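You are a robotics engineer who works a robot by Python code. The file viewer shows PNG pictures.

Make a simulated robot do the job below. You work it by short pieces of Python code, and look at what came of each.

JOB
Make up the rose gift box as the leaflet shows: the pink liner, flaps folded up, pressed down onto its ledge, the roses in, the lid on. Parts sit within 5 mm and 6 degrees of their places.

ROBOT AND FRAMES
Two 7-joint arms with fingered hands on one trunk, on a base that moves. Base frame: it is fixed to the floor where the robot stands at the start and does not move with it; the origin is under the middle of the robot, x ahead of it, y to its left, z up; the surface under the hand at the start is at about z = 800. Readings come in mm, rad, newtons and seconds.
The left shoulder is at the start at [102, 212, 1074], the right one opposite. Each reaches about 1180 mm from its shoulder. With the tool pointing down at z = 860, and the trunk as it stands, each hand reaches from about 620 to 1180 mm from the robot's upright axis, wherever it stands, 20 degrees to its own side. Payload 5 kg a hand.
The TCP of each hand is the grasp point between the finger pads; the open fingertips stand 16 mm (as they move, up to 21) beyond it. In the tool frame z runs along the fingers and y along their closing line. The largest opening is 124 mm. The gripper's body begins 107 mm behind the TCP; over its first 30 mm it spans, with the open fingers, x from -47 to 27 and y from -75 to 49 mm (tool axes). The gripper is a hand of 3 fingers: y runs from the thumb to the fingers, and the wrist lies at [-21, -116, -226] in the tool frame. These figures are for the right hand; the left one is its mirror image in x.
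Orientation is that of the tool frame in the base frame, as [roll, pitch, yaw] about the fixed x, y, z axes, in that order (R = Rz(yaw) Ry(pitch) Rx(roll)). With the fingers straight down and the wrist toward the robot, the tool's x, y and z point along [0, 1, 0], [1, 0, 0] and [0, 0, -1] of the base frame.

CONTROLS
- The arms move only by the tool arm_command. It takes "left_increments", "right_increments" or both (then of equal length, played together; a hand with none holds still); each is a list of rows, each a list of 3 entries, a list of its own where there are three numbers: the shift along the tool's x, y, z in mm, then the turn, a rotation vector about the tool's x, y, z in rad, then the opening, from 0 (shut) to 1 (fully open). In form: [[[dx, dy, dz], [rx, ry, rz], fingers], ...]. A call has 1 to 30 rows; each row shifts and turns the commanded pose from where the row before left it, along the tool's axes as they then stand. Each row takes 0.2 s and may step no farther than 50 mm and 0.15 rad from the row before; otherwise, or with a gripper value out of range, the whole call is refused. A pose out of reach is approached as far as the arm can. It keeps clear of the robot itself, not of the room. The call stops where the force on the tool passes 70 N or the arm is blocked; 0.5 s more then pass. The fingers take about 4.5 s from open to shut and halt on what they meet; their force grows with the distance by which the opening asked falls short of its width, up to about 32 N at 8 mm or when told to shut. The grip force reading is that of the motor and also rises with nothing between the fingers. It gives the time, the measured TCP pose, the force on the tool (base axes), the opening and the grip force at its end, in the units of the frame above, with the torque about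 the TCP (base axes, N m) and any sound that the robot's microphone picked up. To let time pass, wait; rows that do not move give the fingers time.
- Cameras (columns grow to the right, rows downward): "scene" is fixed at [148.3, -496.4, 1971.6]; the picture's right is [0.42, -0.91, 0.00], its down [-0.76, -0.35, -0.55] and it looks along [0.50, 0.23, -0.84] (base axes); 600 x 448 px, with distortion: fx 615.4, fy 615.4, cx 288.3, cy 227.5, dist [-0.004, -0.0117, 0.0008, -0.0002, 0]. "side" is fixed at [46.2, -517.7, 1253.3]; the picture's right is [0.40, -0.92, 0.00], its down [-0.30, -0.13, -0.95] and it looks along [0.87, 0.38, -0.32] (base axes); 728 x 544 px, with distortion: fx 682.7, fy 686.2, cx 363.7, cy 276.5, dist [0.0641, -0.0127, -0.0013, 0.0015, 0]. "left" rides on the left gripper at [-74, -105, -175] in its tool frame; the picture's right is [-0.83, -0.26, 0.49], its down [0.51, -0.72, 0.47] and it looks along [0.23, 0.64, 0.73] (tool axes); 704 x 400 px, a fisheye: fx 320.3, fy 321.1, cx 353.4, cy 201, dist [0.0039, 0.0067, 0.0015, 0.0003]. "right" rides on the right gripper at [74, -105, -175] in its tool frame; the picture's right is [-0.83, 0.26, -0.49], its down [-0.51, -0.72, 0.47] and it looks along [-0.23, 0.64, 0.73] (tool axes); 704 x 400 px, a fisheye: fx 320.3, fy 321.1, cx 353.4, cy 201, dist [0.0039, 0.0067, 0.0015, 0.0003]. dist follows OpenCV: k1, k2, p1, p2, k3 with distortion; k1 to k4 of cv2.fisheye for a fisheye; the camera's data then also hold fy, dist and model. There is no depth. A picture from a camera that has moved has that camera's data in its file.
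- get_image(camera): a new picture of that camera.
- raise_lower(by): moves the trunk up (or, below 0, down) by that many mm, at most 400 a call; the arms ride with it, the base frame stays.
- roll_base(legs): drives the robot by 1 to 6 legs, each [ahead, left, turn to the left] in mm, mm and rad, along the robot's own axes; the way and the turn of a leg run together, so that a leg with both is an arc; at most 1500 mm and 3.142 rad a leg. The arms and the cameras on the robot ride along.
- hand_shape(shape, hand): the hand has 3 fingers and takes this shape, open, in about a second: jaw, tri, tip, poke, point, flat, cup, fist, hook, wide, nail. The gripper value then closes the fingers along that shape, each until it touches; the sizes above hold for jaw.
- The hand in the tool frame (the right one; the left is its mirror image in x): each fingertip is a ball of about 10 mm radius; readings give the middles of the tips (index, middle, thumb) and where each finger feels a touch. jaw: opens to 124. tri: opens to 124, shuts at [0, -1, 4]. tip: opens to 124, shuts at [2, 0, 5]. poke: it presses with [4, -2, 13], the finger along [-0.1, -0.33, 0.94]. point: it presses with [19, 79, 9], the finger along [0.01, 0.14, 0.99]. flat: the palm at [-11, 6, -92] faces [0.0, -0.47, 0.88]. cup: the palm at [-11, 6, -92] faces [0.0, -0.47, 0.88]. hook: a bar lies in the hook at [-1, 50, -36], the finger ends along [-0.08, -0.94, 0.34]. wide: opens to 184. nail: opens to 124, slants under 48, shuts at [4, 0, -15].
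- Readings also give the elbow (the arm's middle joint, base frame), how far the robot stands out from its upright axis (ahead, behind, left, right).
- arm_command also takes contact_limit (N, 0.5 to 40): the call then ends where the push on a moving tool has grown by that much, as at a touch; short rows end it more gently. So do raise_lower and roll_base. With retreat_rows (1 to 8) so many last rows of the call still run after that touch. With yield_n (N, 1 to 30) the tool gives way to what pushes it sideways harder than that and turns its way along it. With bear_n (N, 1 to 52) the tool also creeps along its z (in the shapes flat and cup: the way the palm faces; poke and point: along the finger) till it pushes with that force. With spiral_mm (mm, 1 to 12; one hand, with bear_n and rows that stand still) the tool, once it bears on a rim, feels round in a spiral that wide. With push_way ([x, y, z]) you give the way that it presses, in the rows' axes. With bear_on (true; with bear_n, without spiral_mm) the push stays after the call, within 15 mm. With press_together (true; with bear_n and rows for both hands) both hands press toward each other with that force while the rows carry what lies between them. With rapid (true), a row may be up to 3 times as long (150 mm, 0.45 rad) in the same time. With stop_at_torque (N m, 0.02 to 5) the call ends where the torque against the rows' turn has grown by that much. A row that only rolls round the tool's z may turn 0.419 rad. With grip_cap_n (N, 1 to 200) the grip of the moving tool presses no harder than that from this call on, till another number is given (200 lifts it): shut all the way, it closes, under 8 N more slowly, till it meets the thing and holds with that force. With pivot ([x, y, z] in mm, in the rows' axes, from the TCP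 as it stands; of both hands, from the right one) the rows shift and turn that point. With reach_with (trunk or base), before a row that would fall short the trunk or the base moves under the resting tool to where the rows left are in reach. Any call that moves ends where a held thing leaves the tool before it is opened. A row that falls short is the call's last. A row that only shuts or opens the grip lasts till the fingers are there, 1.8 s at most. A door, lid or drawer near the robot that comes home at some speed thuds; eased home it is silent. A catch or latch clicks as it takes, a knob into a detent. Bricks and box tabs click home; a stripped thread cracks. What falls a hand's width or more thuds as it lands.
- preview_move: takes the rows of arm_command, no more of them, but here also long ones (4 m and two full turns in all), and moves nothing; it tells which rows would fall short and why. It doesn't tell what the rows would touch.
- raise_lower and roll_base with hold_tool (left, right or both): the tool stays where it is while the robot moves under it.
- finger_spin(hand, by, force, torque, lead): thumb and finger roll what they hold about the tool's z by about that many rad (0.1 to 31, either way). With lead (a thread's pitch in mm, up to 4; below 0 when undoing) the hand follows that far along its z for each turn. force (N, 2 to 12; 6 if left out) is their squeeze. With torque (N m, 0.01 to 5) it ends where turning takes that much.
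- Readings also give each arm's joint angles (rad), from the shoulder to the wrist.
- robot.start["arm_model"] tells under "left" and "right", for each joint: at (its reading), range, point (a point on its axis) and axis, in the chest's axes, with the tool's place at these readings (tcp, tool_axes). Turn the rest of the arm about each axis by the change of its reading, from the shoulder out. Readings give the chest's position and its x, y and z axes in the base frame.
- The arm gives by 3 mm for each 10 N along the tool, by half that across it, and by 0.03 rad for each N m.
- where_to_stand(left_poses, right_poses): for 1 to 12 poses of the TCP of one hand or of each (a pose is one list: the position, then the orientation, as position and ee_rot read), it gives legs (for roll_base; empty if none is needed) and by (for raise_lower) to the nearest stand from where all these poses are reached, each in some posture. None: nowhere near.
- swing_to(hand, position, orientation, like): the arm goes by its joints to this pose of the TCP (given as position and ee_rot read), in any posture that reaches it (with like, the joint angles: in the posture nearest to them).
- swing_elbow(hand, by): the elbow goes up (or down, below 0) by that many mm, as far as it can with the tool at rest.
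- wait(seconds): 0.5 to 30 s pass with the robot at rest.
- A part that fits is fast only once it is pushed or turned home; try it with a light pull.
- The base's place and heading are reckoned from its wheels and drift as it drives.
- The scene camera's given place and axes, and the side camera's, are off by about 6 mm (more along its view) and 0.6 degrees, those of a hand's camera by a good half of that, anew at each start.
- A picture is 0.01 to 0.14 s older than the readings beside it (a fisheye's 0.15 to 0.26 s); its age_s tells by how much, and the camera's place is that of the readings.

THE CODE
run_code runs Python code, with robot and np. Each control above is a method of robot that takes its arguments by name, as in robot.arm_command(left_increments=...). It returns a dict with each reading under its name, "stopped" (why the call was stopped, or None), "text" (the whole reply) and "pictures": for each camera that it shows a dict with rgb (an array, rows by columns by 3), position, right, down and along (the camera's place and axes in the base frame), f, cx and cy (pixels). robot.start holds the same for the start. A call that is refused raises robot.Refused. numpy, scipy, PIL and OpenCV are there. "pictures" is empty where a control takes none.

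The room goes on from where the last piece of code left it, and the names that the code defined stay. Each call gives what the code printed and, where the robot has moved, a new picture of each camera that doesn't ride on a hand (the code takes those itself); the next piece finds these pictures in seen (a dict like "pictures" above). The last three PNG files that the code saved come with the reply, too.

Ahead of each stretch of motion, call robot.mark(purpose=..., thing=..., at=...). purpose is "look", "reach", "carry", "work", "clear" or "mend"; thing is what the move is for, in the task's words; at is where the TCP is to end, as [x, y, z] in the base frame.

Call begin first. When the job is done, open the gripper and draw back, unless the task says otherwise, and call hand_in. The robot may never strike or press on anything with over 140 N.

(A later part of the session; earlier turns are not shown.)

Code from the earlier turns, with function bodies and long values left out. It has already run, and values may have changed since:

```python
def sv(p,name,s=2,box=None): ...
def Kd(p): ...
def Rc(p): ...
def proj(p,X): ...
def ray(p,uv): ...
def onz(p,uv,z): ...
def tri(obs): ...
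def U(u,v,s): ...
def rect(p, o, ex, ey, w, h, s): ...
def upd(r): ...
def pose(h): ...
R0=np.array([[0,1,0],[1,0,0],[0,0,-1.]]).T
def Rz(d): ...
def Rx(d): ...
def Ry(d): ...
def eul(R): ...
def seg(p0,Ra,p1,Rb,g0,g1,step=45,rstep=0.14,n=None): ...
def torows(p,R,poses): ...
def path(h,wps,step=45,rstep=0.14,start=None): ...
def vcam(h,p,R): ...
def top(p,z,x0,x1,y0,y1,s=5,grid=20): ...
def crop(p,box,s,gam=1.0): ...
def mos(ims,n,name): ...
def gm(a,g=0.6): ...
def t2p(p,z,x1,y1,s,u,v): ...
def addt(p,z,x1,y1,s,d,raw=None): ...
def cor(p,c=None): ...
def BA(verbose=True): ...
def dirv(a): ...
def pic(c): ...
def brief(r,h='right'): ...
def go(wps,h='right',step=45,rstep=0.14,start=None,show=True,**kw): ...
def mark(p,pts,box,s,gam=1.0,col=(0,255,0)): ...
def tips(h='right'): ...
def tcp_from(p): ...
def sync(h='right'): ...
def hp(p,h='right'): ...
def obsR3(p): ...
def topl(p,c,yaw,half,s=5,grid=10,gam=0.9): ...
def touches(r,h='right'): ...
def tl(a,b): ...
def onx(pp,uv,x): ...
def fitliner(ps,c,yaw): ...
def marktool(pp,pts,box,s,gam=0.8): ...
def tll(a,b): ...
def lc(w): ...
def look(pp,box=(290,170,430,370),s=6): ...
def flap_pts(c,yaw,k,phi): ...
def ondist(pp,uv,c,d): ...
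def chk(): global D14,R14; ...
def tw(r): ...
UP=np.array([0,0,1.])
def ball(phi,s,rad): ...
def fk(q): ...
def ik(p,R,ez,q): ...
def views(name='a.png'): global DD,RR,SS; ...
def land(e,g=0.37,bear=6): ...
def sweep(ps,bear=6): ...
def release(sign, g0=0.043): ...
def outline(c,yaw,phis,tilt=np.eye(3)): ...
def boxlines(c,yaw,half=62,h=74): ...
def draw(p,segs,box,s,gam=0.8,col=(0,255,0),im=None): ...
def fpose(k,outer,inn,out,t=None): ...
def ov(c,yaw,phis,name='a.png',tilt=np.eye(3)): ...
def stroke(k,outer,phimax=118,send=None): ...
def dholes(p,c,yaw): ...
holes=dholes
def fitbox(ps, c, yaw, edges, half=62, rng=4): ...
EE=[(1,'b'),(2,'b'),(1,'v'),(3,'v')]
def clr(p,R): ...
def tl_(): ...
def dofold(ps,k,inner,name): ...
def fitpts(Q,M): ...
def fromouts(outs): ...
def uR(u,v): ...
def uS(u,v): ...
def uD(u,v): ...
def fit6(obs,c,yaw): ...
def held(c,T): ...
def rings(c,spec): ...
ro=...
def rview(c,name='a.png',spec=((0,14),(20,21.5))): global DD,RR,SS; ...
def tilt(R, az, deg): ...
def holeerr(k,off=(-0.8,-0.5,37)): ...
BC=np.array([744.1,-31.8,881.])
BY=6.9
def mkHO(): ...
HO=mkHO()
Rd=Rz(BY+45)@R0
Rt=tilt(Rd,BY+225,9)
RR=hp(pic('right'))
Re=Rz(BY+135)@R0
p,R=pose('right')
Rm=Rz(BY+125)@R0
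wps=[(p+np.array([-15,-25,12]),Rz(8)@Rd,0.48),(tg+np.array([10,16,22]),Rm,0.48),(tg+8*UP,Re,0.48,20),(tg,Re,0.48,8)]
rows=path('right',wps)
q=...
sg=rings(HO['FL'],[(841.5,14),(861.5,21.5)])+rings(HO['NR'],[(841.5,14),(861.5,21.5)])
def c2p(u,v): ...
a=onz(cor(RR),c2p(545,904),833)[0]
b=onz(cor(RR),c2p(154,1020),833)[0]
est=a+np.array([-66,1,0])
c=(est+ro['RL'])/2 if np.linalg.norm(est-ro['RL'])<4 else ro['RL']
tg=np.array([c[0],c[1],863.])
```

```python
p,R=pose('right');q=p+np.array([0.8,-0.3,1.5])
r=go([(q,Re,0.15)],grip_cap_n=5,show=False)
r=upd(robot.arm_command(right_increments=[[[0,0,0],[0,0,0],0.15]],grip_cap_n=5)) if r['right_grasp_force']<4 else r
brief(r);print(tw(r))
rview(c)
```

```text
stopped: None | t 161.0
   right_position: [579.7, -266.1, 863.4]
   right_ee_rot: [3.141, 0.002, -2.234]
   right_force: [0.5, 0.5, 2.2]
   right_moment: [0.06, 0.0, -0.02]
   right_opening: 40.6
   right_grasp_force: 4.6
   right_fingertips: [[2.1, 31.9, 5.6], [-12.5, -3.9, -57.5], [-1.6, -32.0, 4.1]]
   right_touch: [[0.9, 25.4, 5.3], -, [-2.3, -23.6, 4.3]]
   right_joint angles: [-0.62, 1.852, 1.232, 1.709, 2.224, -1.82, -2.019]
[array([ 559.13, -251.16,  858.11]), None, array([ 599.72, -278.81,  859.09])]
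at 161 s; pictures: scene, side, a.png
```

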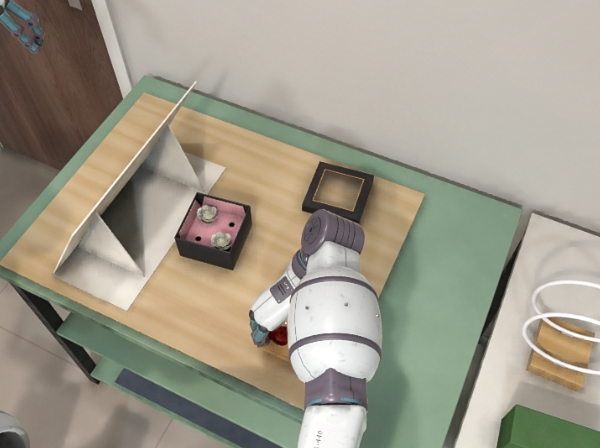

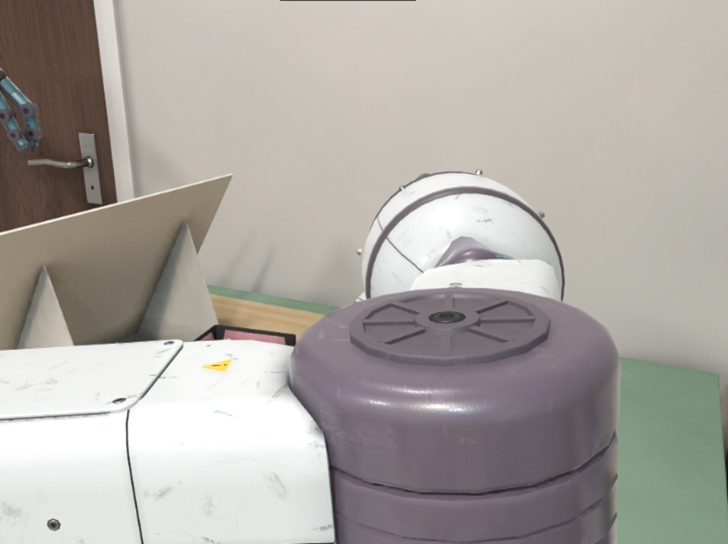

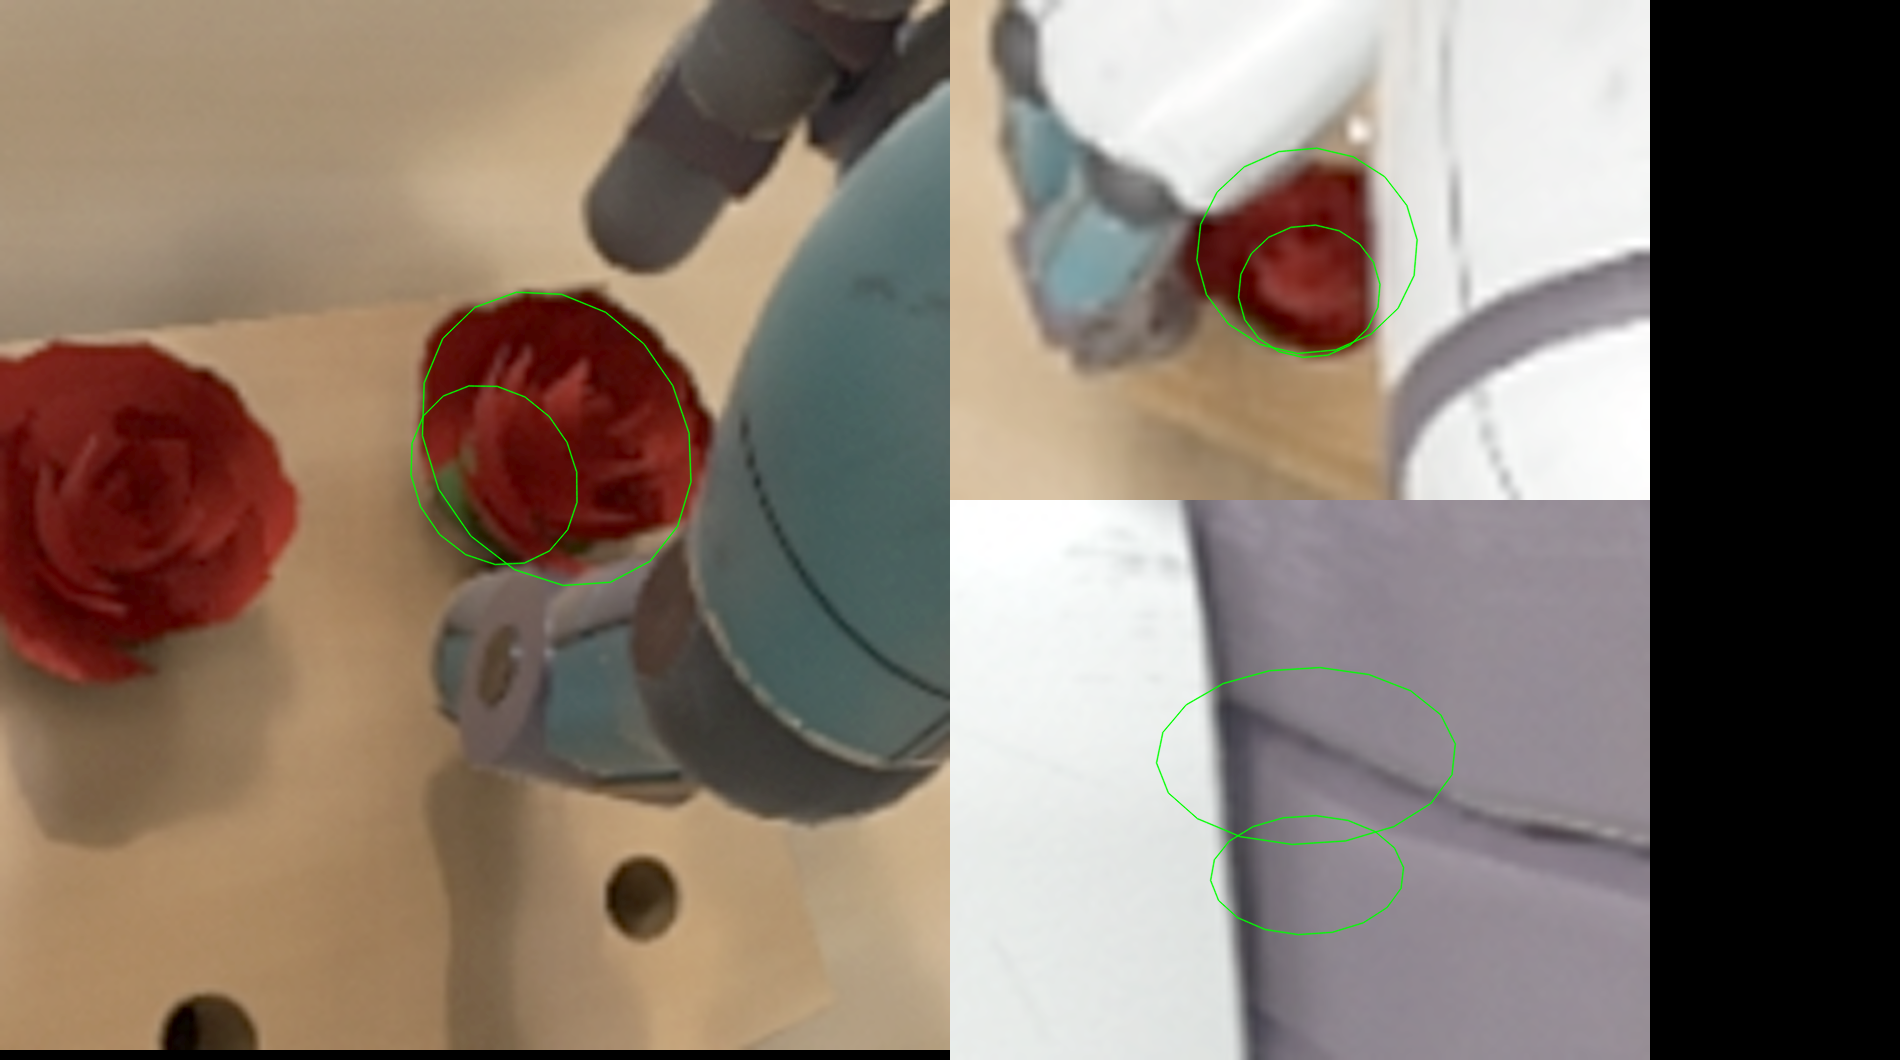

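```python
BC=np.array([744.3,-31.7,881.]);HO=mkHO()
Rt=tilt(Re,BY-45,10);off=np.array([-0.7,-0.5,41.])
tg=HO['FR']+np.array([-0.5,-1,22])-Rt@off;print(tg)
p,R=pose('right')
wps=[(p+2*UP,R,0.15,8),(p+26*UP,R,0.15,8.1),(p+54*UP,R,0.15,30),(p+np.array([30,35,85]),Re,0.15,45),(tg+np.array([-22,-24,50]),Rt,0.15,45),(tg+40*UP,Rt,0.15,18),(tg+8*UP,Rt,0.15,14),(tg,Rt,0.15,8)]
print(robot.preview_move(right_increments=path('right',wps))['text'])
robot.mark(purpose='carry',thing='red rose',at=[*tg[:2],877.])
r=go(wps)
p,R=pose('right');rview(p+30.4*R[:,2])
try: e=holeerr('FR',off)
except Exception as ex: print(ex)
```

```text
[768.71 -53.12 903.79]
every row is in reach
right fingertips at the last pose, as now bent (base frame): [[744.0, -37.0, 893.0], [772.0, -41.0, 961.0], [794.0, -74.0, 905.0]]
stopped: None | t 165.0
   right_position: [767.7, -55.4, 904.7]
   right_ee_rot: [-2.968, 0.002, -2.235]
   right_force: [-0.6, -0.7, -0.7]
   right_moment: [0.01, 0.01, -0.02]
   right_opening: 42.6
   right_grasp_force: 4.6
   right_fingertips: [[1.5, 30.9, 5.1], [-12.8, -3.5, -68.7], [-0.3, -32.3, 3.9]]
   right_touch: [[2.3, 24.3, 4.7], -, [-0.7, -22.8, 2.6]]
   right_joint angles: [-0.656, 2.384, 1.297, 1.419, 2.232, -1.649, -1.843]
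[[-28.9   25.16 120.06]]
liner [743.91 -34.76 841.5 ] 6.9 hole [775.24 -59.33 841.5 ] stem [774.15 -59.45 864.4 ] need [  1.1    0.13 -22.9 ]
at 165 s; pictures: scene, side, a.png
```

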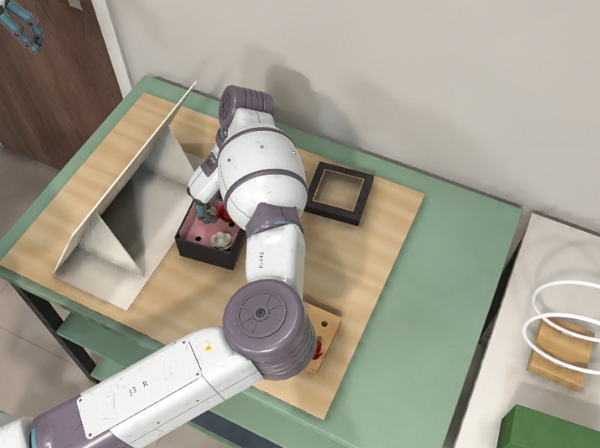

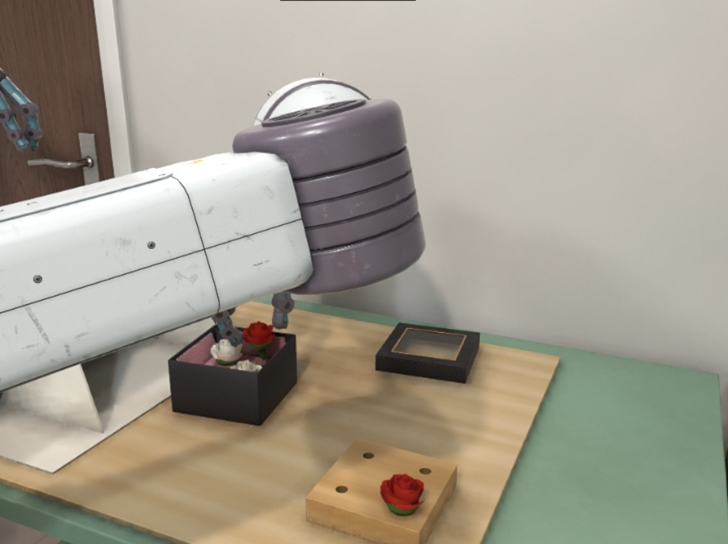

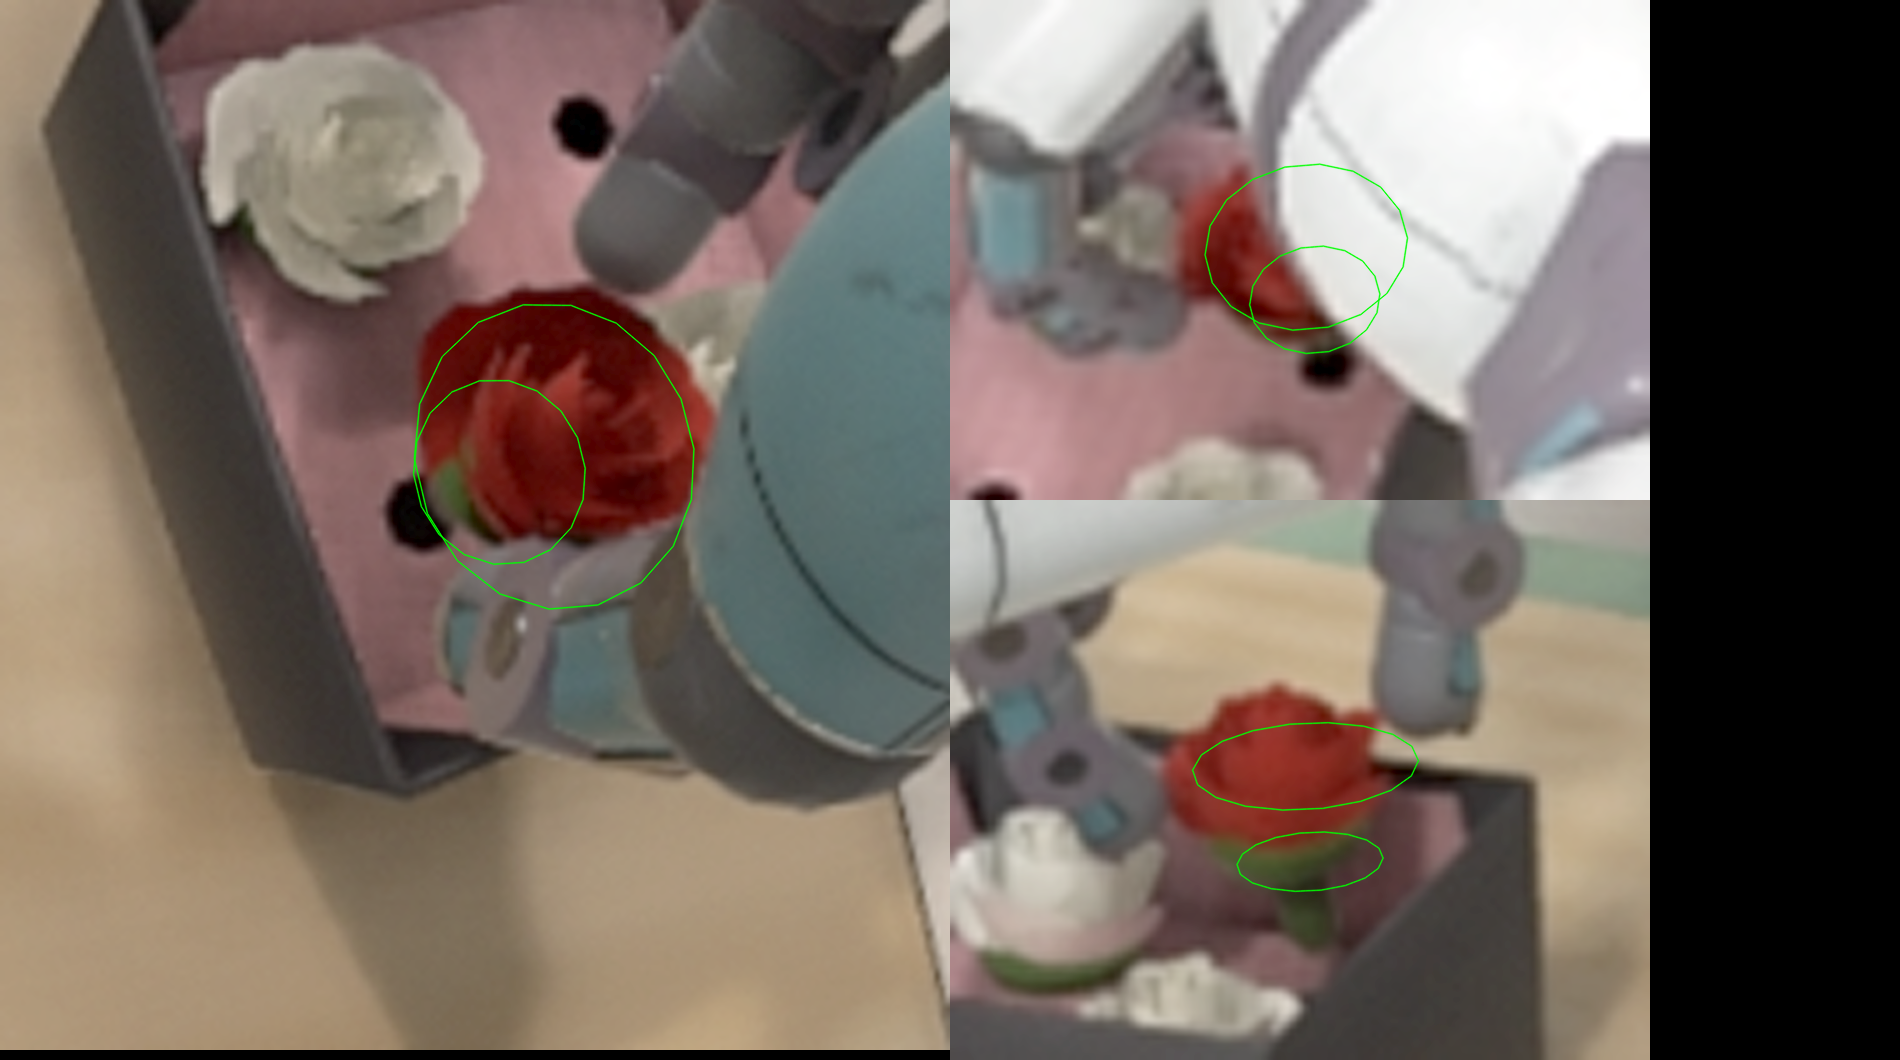

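```python
print(onz(cor(RR),c2p(420,514),841.5))
p,R=pose('right');tg=p+np.array([0.4,0.5,-12])
r=go([(tg+4*UP,Rt,0.15,5),(tg,Rt,0.15,4)],contact_limit=3.5)
RR=hp(pic('right'));e=holeerr('FR',off)
if r['stopped'] is None and np.hypot(*e[:2])<2.5:
    p,R=pose('right');d=np.array([e[0]*.5,e[1]*.5,0])
    r=go([(p+d-3*UP,Rt,0.15,4),(p+d+(e[2]-4.5)*UP,Rt,0.15,2.7)],contact_limit=3.5)
p,R=pose('right');rview(p+30.4*R[:,2])
try: e=holeerr('FR',off)
except Exception as ex: print(ex)
```

```text
[[775.2  -59.57 841.5 ]]
stopped: None | t 166.0
   right_position: [768.2, -55.1, 894.0]
   right_ee_rot: [-2.968, 0.002, -2.235]
   right_force: [-0.4, -0.1, -0.1]
   right_moment: [-0.03, 0.0, -0.02]
   right_opening: 42.6
   right_grasp_force: 4.6
   right_fingertips: [[1.5, 30.9, 5.1], [-12.8, -3.5, -68.7], [-0.3, -32.3, 3.9]]
   right_touch: [[1.7, 24.2, 4.4], -, [-1.1, -23.6, 3.0]]
   right_joint angles: [-0.681, 2.381, 1.312, 1.422, 2.215, -1.641, -1.841]
[[-30.05  25.   109.5 ]]
liner [742.79 -35.06 841.5 ] 6.9 hole [774.12 -59.62 841.5 ] stem [774.65 -59.15 853.7 ] need [ -0.53  -0.47 -12.2 ]
stopped: None | t 167.8
   right_position: [767.6, -54.3, 874.0]
   right_ee_rot: [-2.97, -0.007, -2.235]
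   right_force: [0.9, -0.6, 0.1]
   right_moment: [-0.02, -0.07, -0.01]
   right_opening: 43.0
   right_grasp_force: 5.3
   right_fingertips: [[1.5, 30.9, 5.1], [-12.8, -3.5, -68.7], [1.8, -32.5, 3.5]]
   right_touch: [[1.8, 23.6, 4.0], -, [0.5, -24.0, 2.6]]
   right_joint angles: [-0.698, 2.382, 1.3, 1.422, 2.206, -1.625, -1.848]
[]
too many indices for array: array is 1-dimensional, but 2 were indexed
at 168 s; pictures: scene, side, a.png
```

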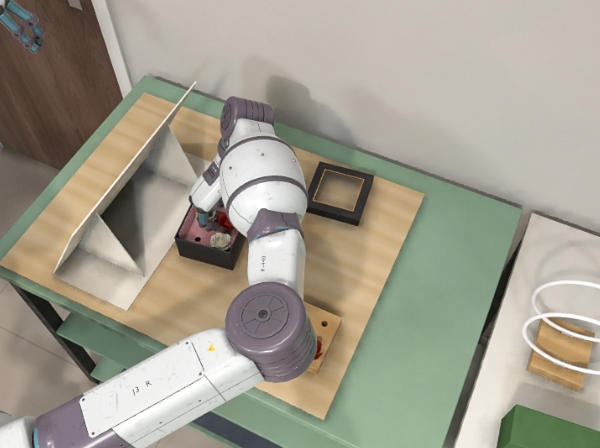

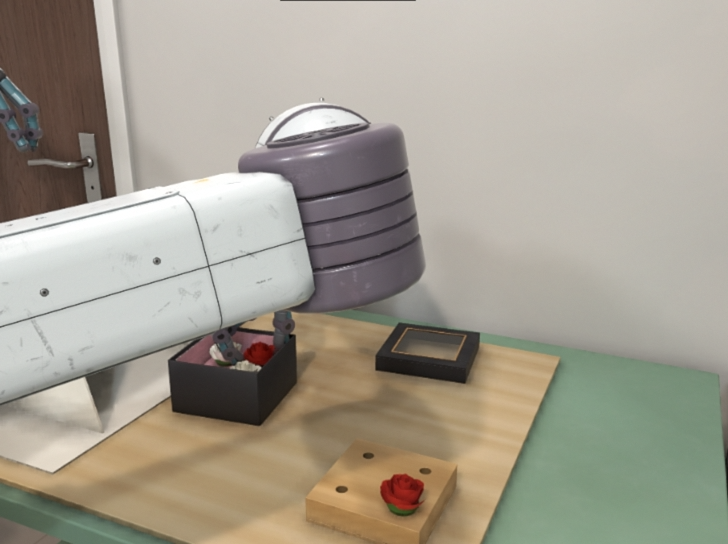

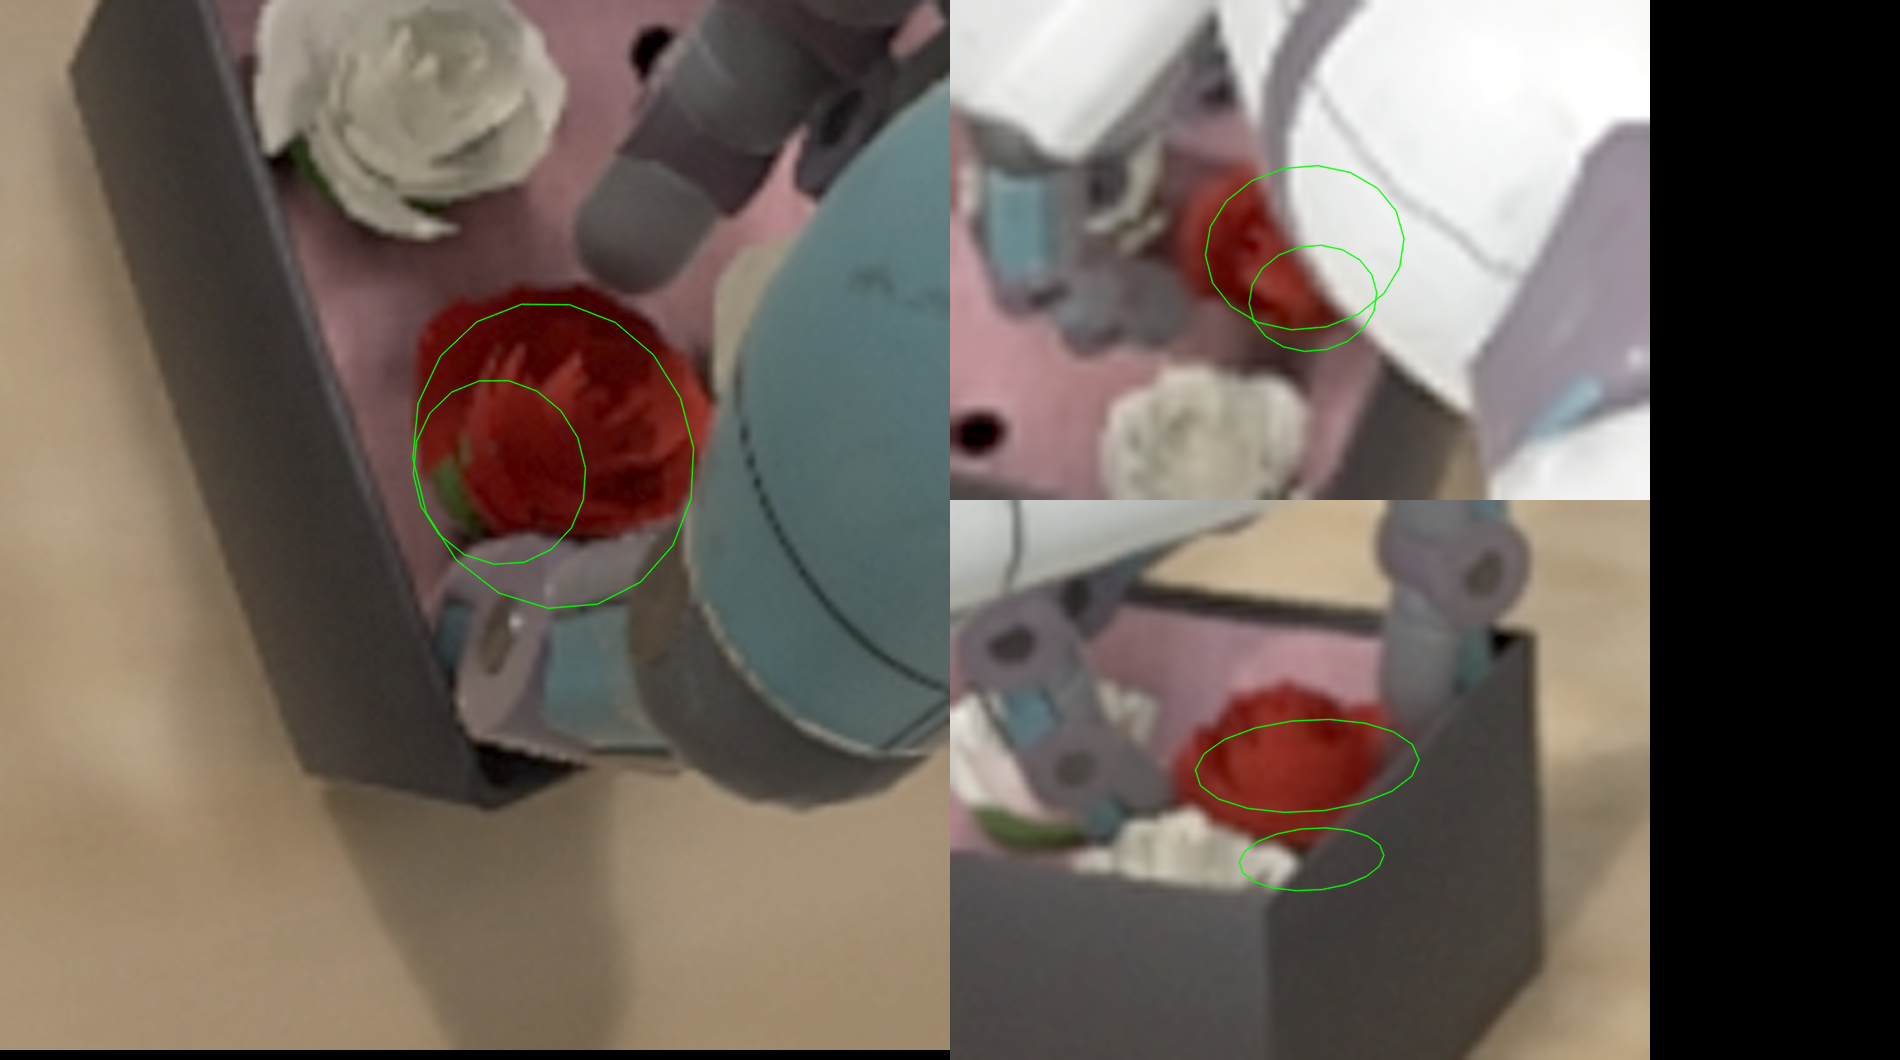

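```python
p,R=pose('right')
robot.mark(purpose='clear',thing='red rose',at=(p+45*UP).tolist())
q=p+1.5*dirv(BY+135)+0.5*UP
r=go([(q,Rt,0.41),(q,Rt,0.41),(q,Rt,0.41),(q+6*UP,Rt,0.41,3),(q+47*UP,Rt,0.41,14)])
R1=hp(pic('right'))
if r['stopped'] is None and r['right_grasp_force']<1:
    p,R=pose('right');tg=ro['RR']+np.array([0.5,0,62])
    robot.mark(purpose='reach',thing='red rose',at=[*tg[:2],863.])
    r=go([(p+np.array([-22,-32,10]),Re,0.48),(tg+np.array([14,20,22]),Re,0.48),(tg+8*UP,Re,0.48,20),(tg,Re,0.48,8)])
rview(ro['RR'])
print(fitbox([SS,DD],BC,BY,EE))
sg=sum([rings(HO[k],[(841.5,14),(861.5,21.5)]) for k in('FL','NR','FR')],[])
mos([draw(SS,sg,(165,180,265,280),8),crop(R1,(220,160,430,380),4,0.8)],2,'b.png')
```

```text
stopped: None | t 169.8
   right_position: [766.7, -53.1, 922.2]
   right_ee_rot: [-2.966, 0.002, -2.234]
   right_force: [0.3, -0.3, 0.8]
   right_moment: [0.0, 0.01, -0.01]
   right_opening: 50.1
   right_grasp_force: 0.1
   right_fingertips: [[1.5, 34.3, 4.8], [-12.4, -4.3, -57.2], [-0.7, -36.4, 4.6]]
   right_joint angles: [-0.641, 2.384, 1.312, 1.419, 2.239, -1.67, -1.831]
stopped: None | t 172.7
   right_position: [575.0, -332.4, 897.9]
   right_ee_rot: [-3.14, -0.003, -2.241]
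   right_force: [-0.4, -0.2, -0.3]
   right_moment: [0.02, -0.01, 0.01]
   right_opening: 57.0
   right_grasp_force: 0.1
   right_fingertips: [[0.9, 38.9, 4.6], [-13.2, -4.4, -56.3], [-0.2, -39.8, 3.8]]
   right_joint angles: [-0.586, 1.808, 1.264, 1.611, 2.199, -1.955, -2.091]
(array([744.02, -31.71, 881.  ]), np.float64(6.764669827357592), 74, np.float64(0.08216405816248296))
at 173 s; pictures: scene, side, a.png, b.png
```

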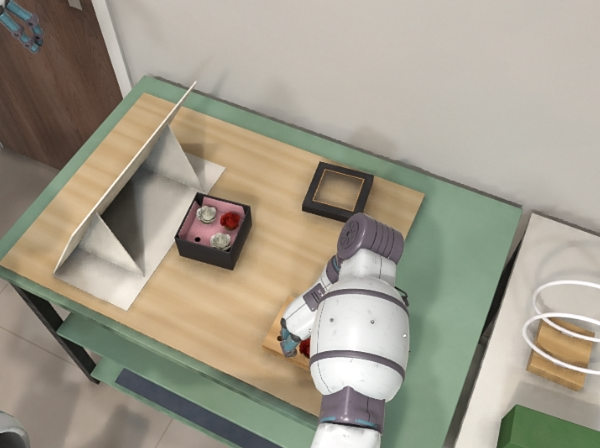

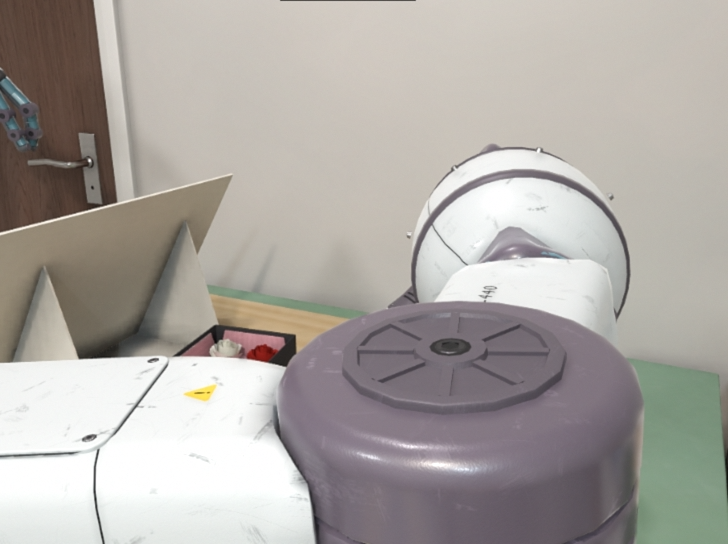

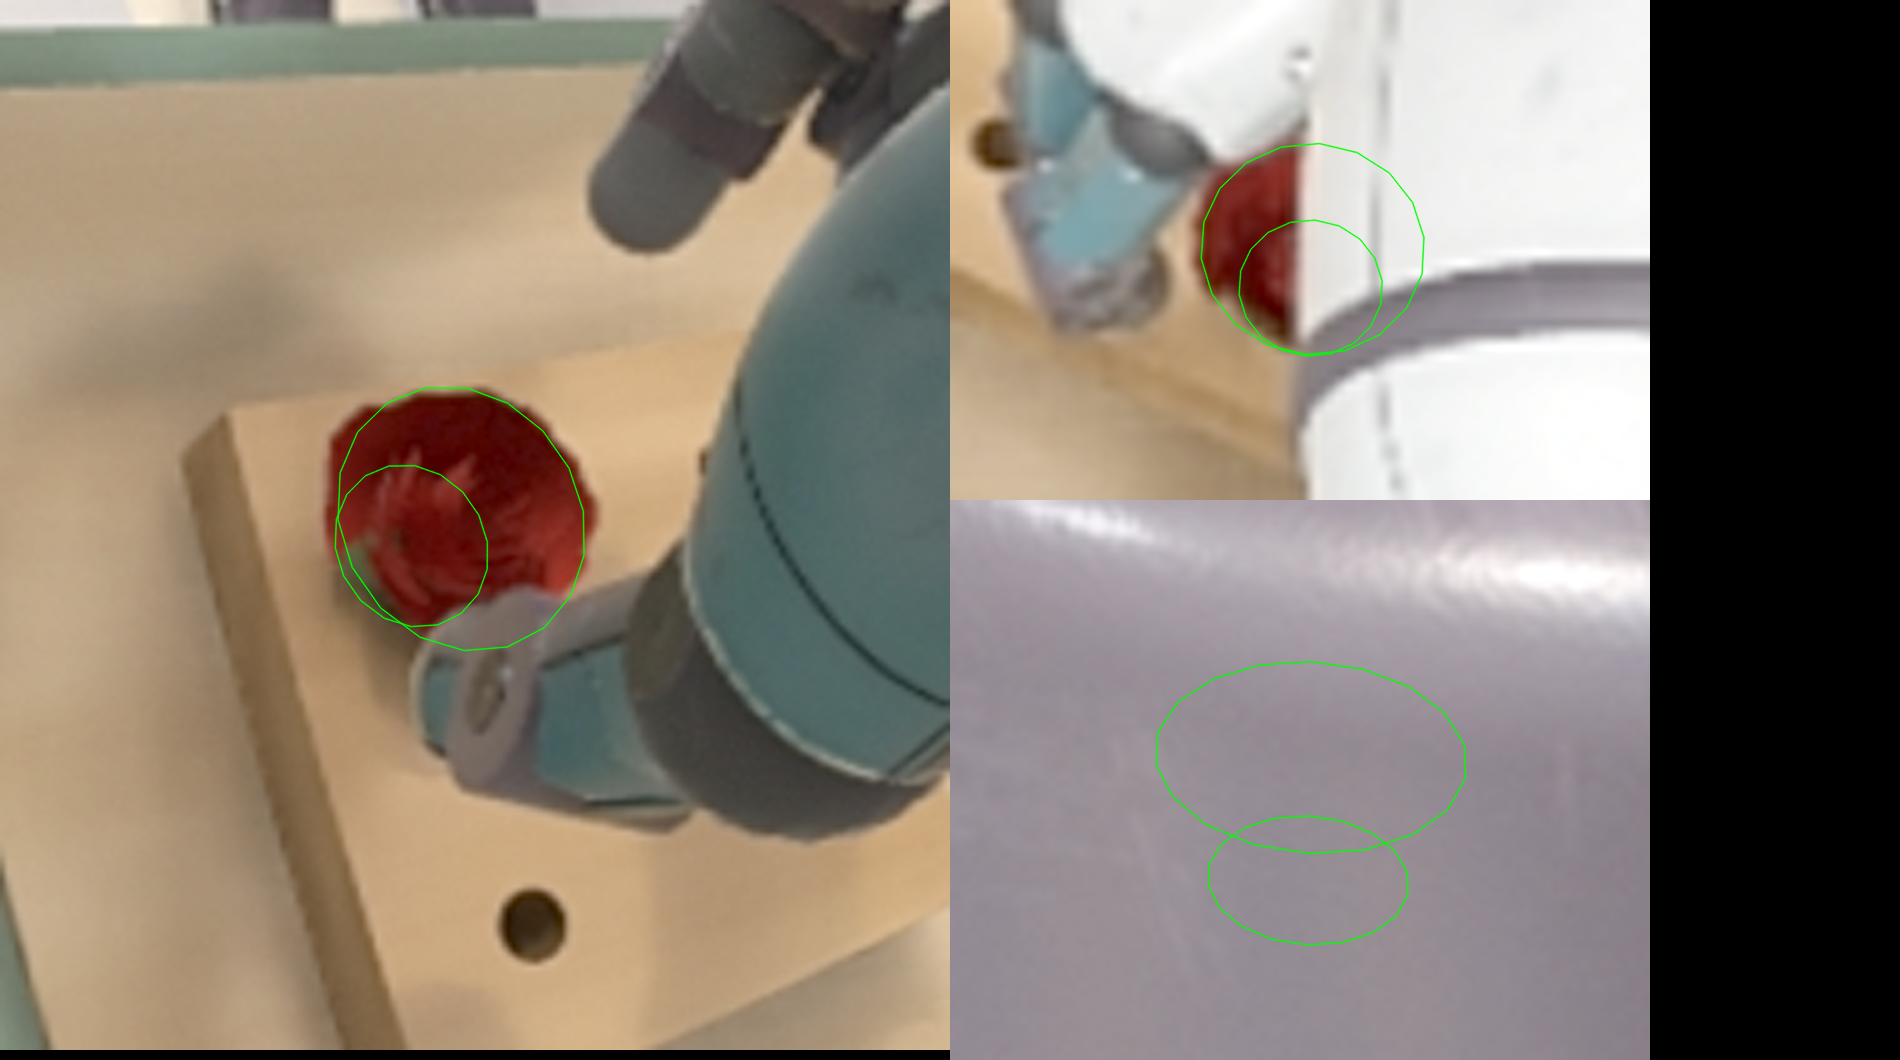

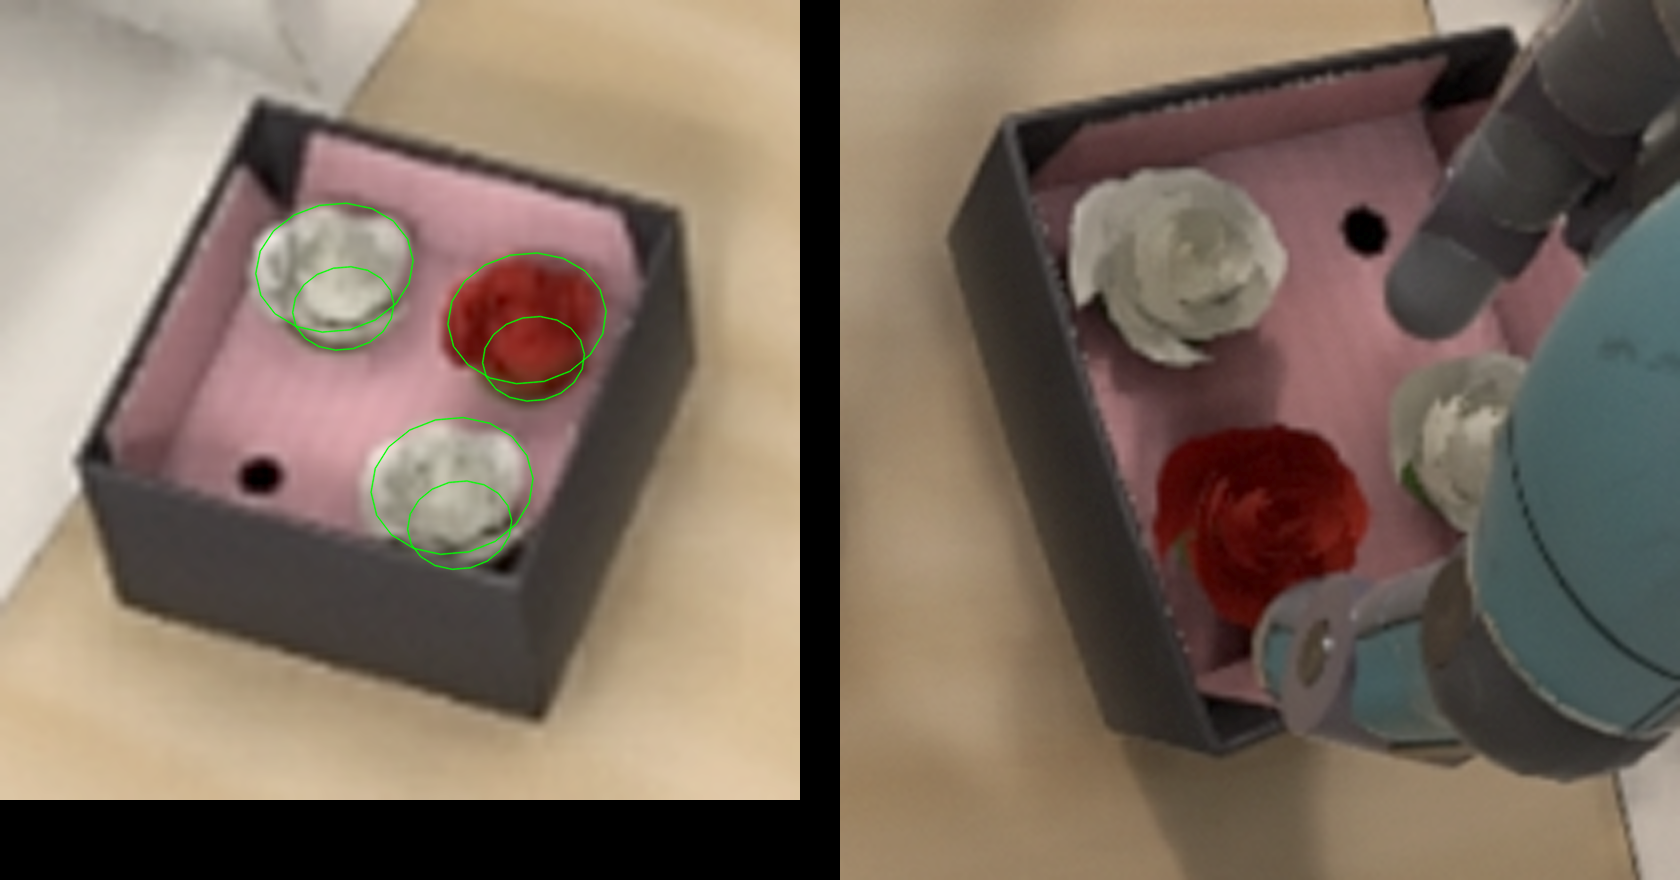

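```python
print(EE)
BC=np.array([744.0,-31.7,881.]);BY=6.8
print(holes(SS,BC-39.5*UP,BY),holes(R1,BC-39.5*UP,BY))
mos([topl(R1,BC,BY,70,5),topl(R1,BC-39.5*UP,BY,70,5),topl(SS,BC,BY,70,5),topl(SS,BC-39.5*UP,BY,70,5)],2,'a.png')
a=onz(cor(RR),c2p(533,925),833)[0];print(a,a+np.array([-66,1,0]))
```

```text
[(1, 'b'), (2, 'b'), (1, 'v'), (3, 'v')]
[(np.float64(-29.80544422177688), np.float64(28.826653306613228), np.float64(93.5625))] [(np.float64(-31.712481608631677), np.float64(31.15031878371751), np.float64(127.4375))]
[ 644.81 -333.08  833.  ] [ 578.81 -332.08  833.  ]
at 173 s; pictures: a.png
```

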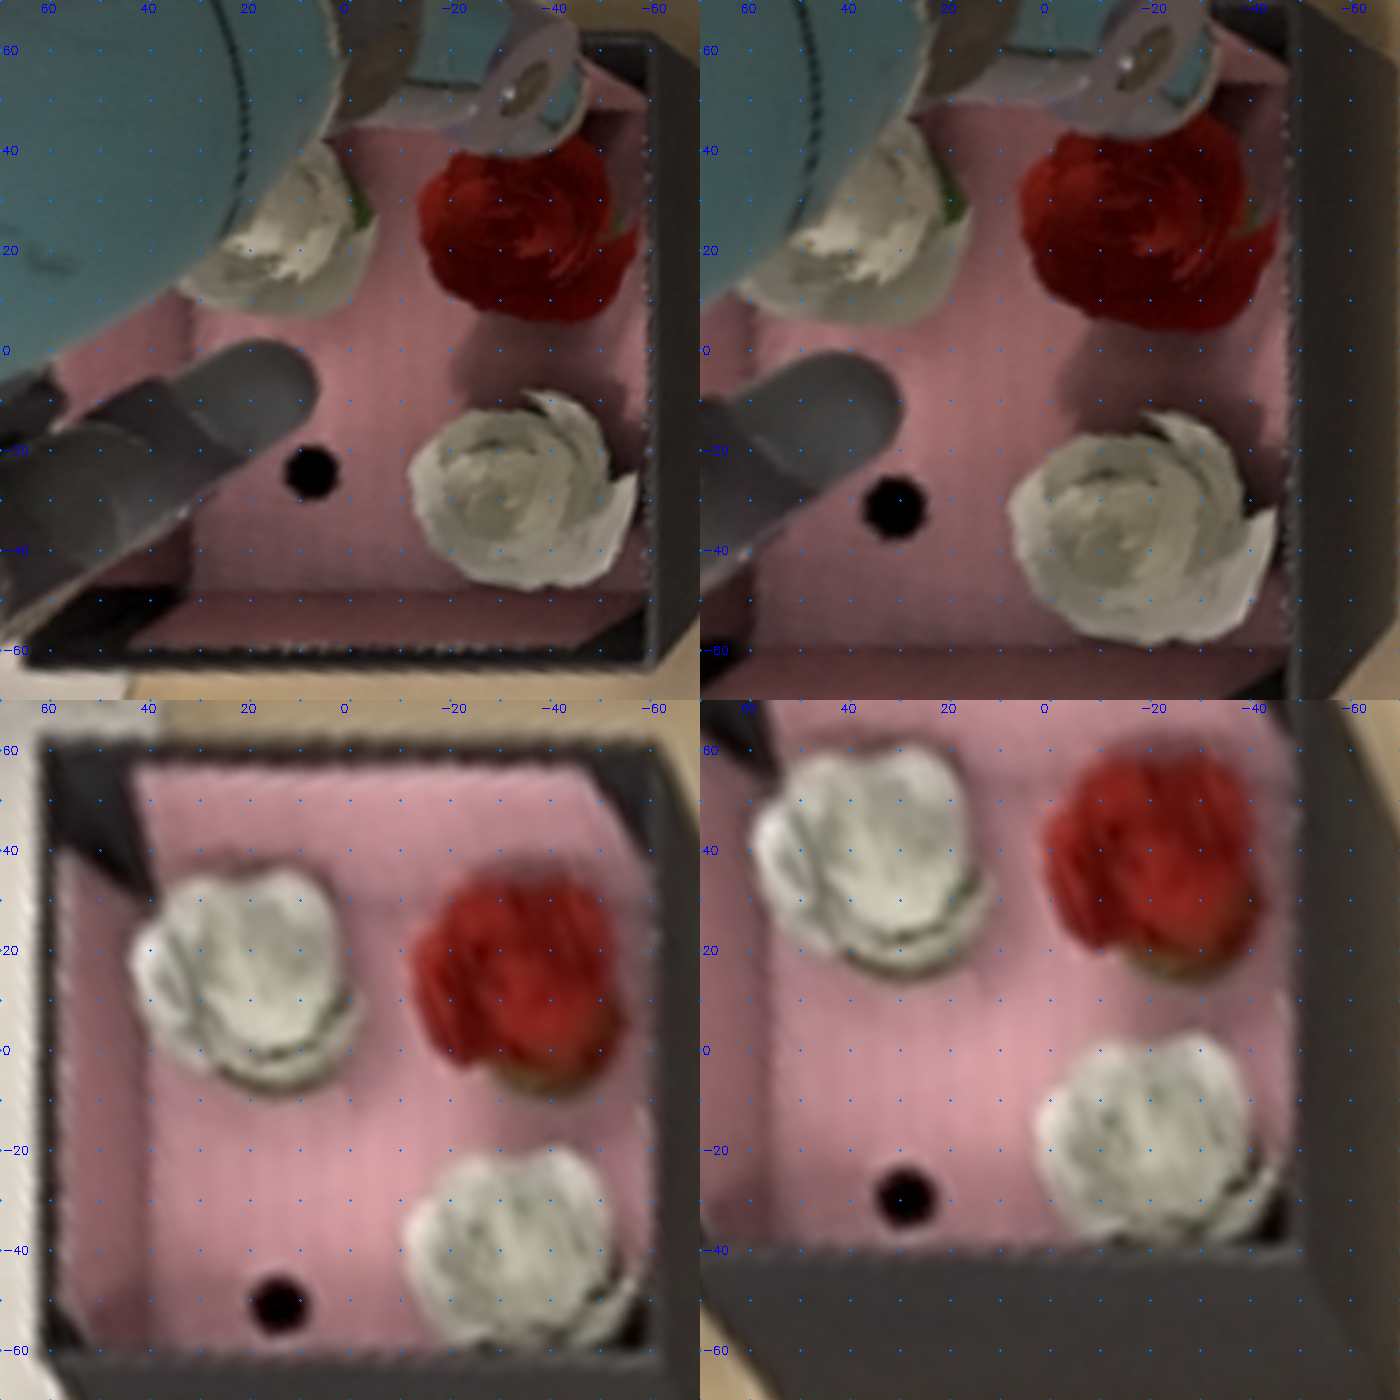

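```python
c=np.array([578.7,-332.3,833.])
r=go([([c[0],c[1],883],Re,0.48,10),([c[0],c[1],863],Re,0.48,10)],contact_limit=5)
p,R=pose('right');RR=hp(pic('right'))
print('tool-frame offset',R.T@(c-p))
if r['stopped'] is None and np.hypot(*(c-p)[:2])<2.6 and abs(p[2]-862.5)<2.2:
    r=upd(robot.arm_command(right_increments=[[[0,0,0],[0,0,0],0.15]],grip_cap_n=5));brief(r);print(tw(r))
rview(c)
```

```text
stopped: None | t 174.6
   right_position: [581.4, -332.8, 859.7]
   right_ee_rot: [-3.14, -0.003, -2.241]
   right_force: [0.4, 0.4, -0.1]
   right_moment: [0.03, 0.0, 0.0]
   right_opening: 57.0
   right_grasp_force: 0.0
   right_fingertips: [[0.9, 38.9, 4.6], [-13.2, -4.4, -56.3], [-0.2, -39.8, 3.8]]
   right_joint angles: [-0.621, 1.819, 1.225, 1.6, 2.175, -1.894, -2.133]
tool-frame offset [ 1.21  2.47 26.7 ]
at 175 s; pictures: scene, side, a.png
```

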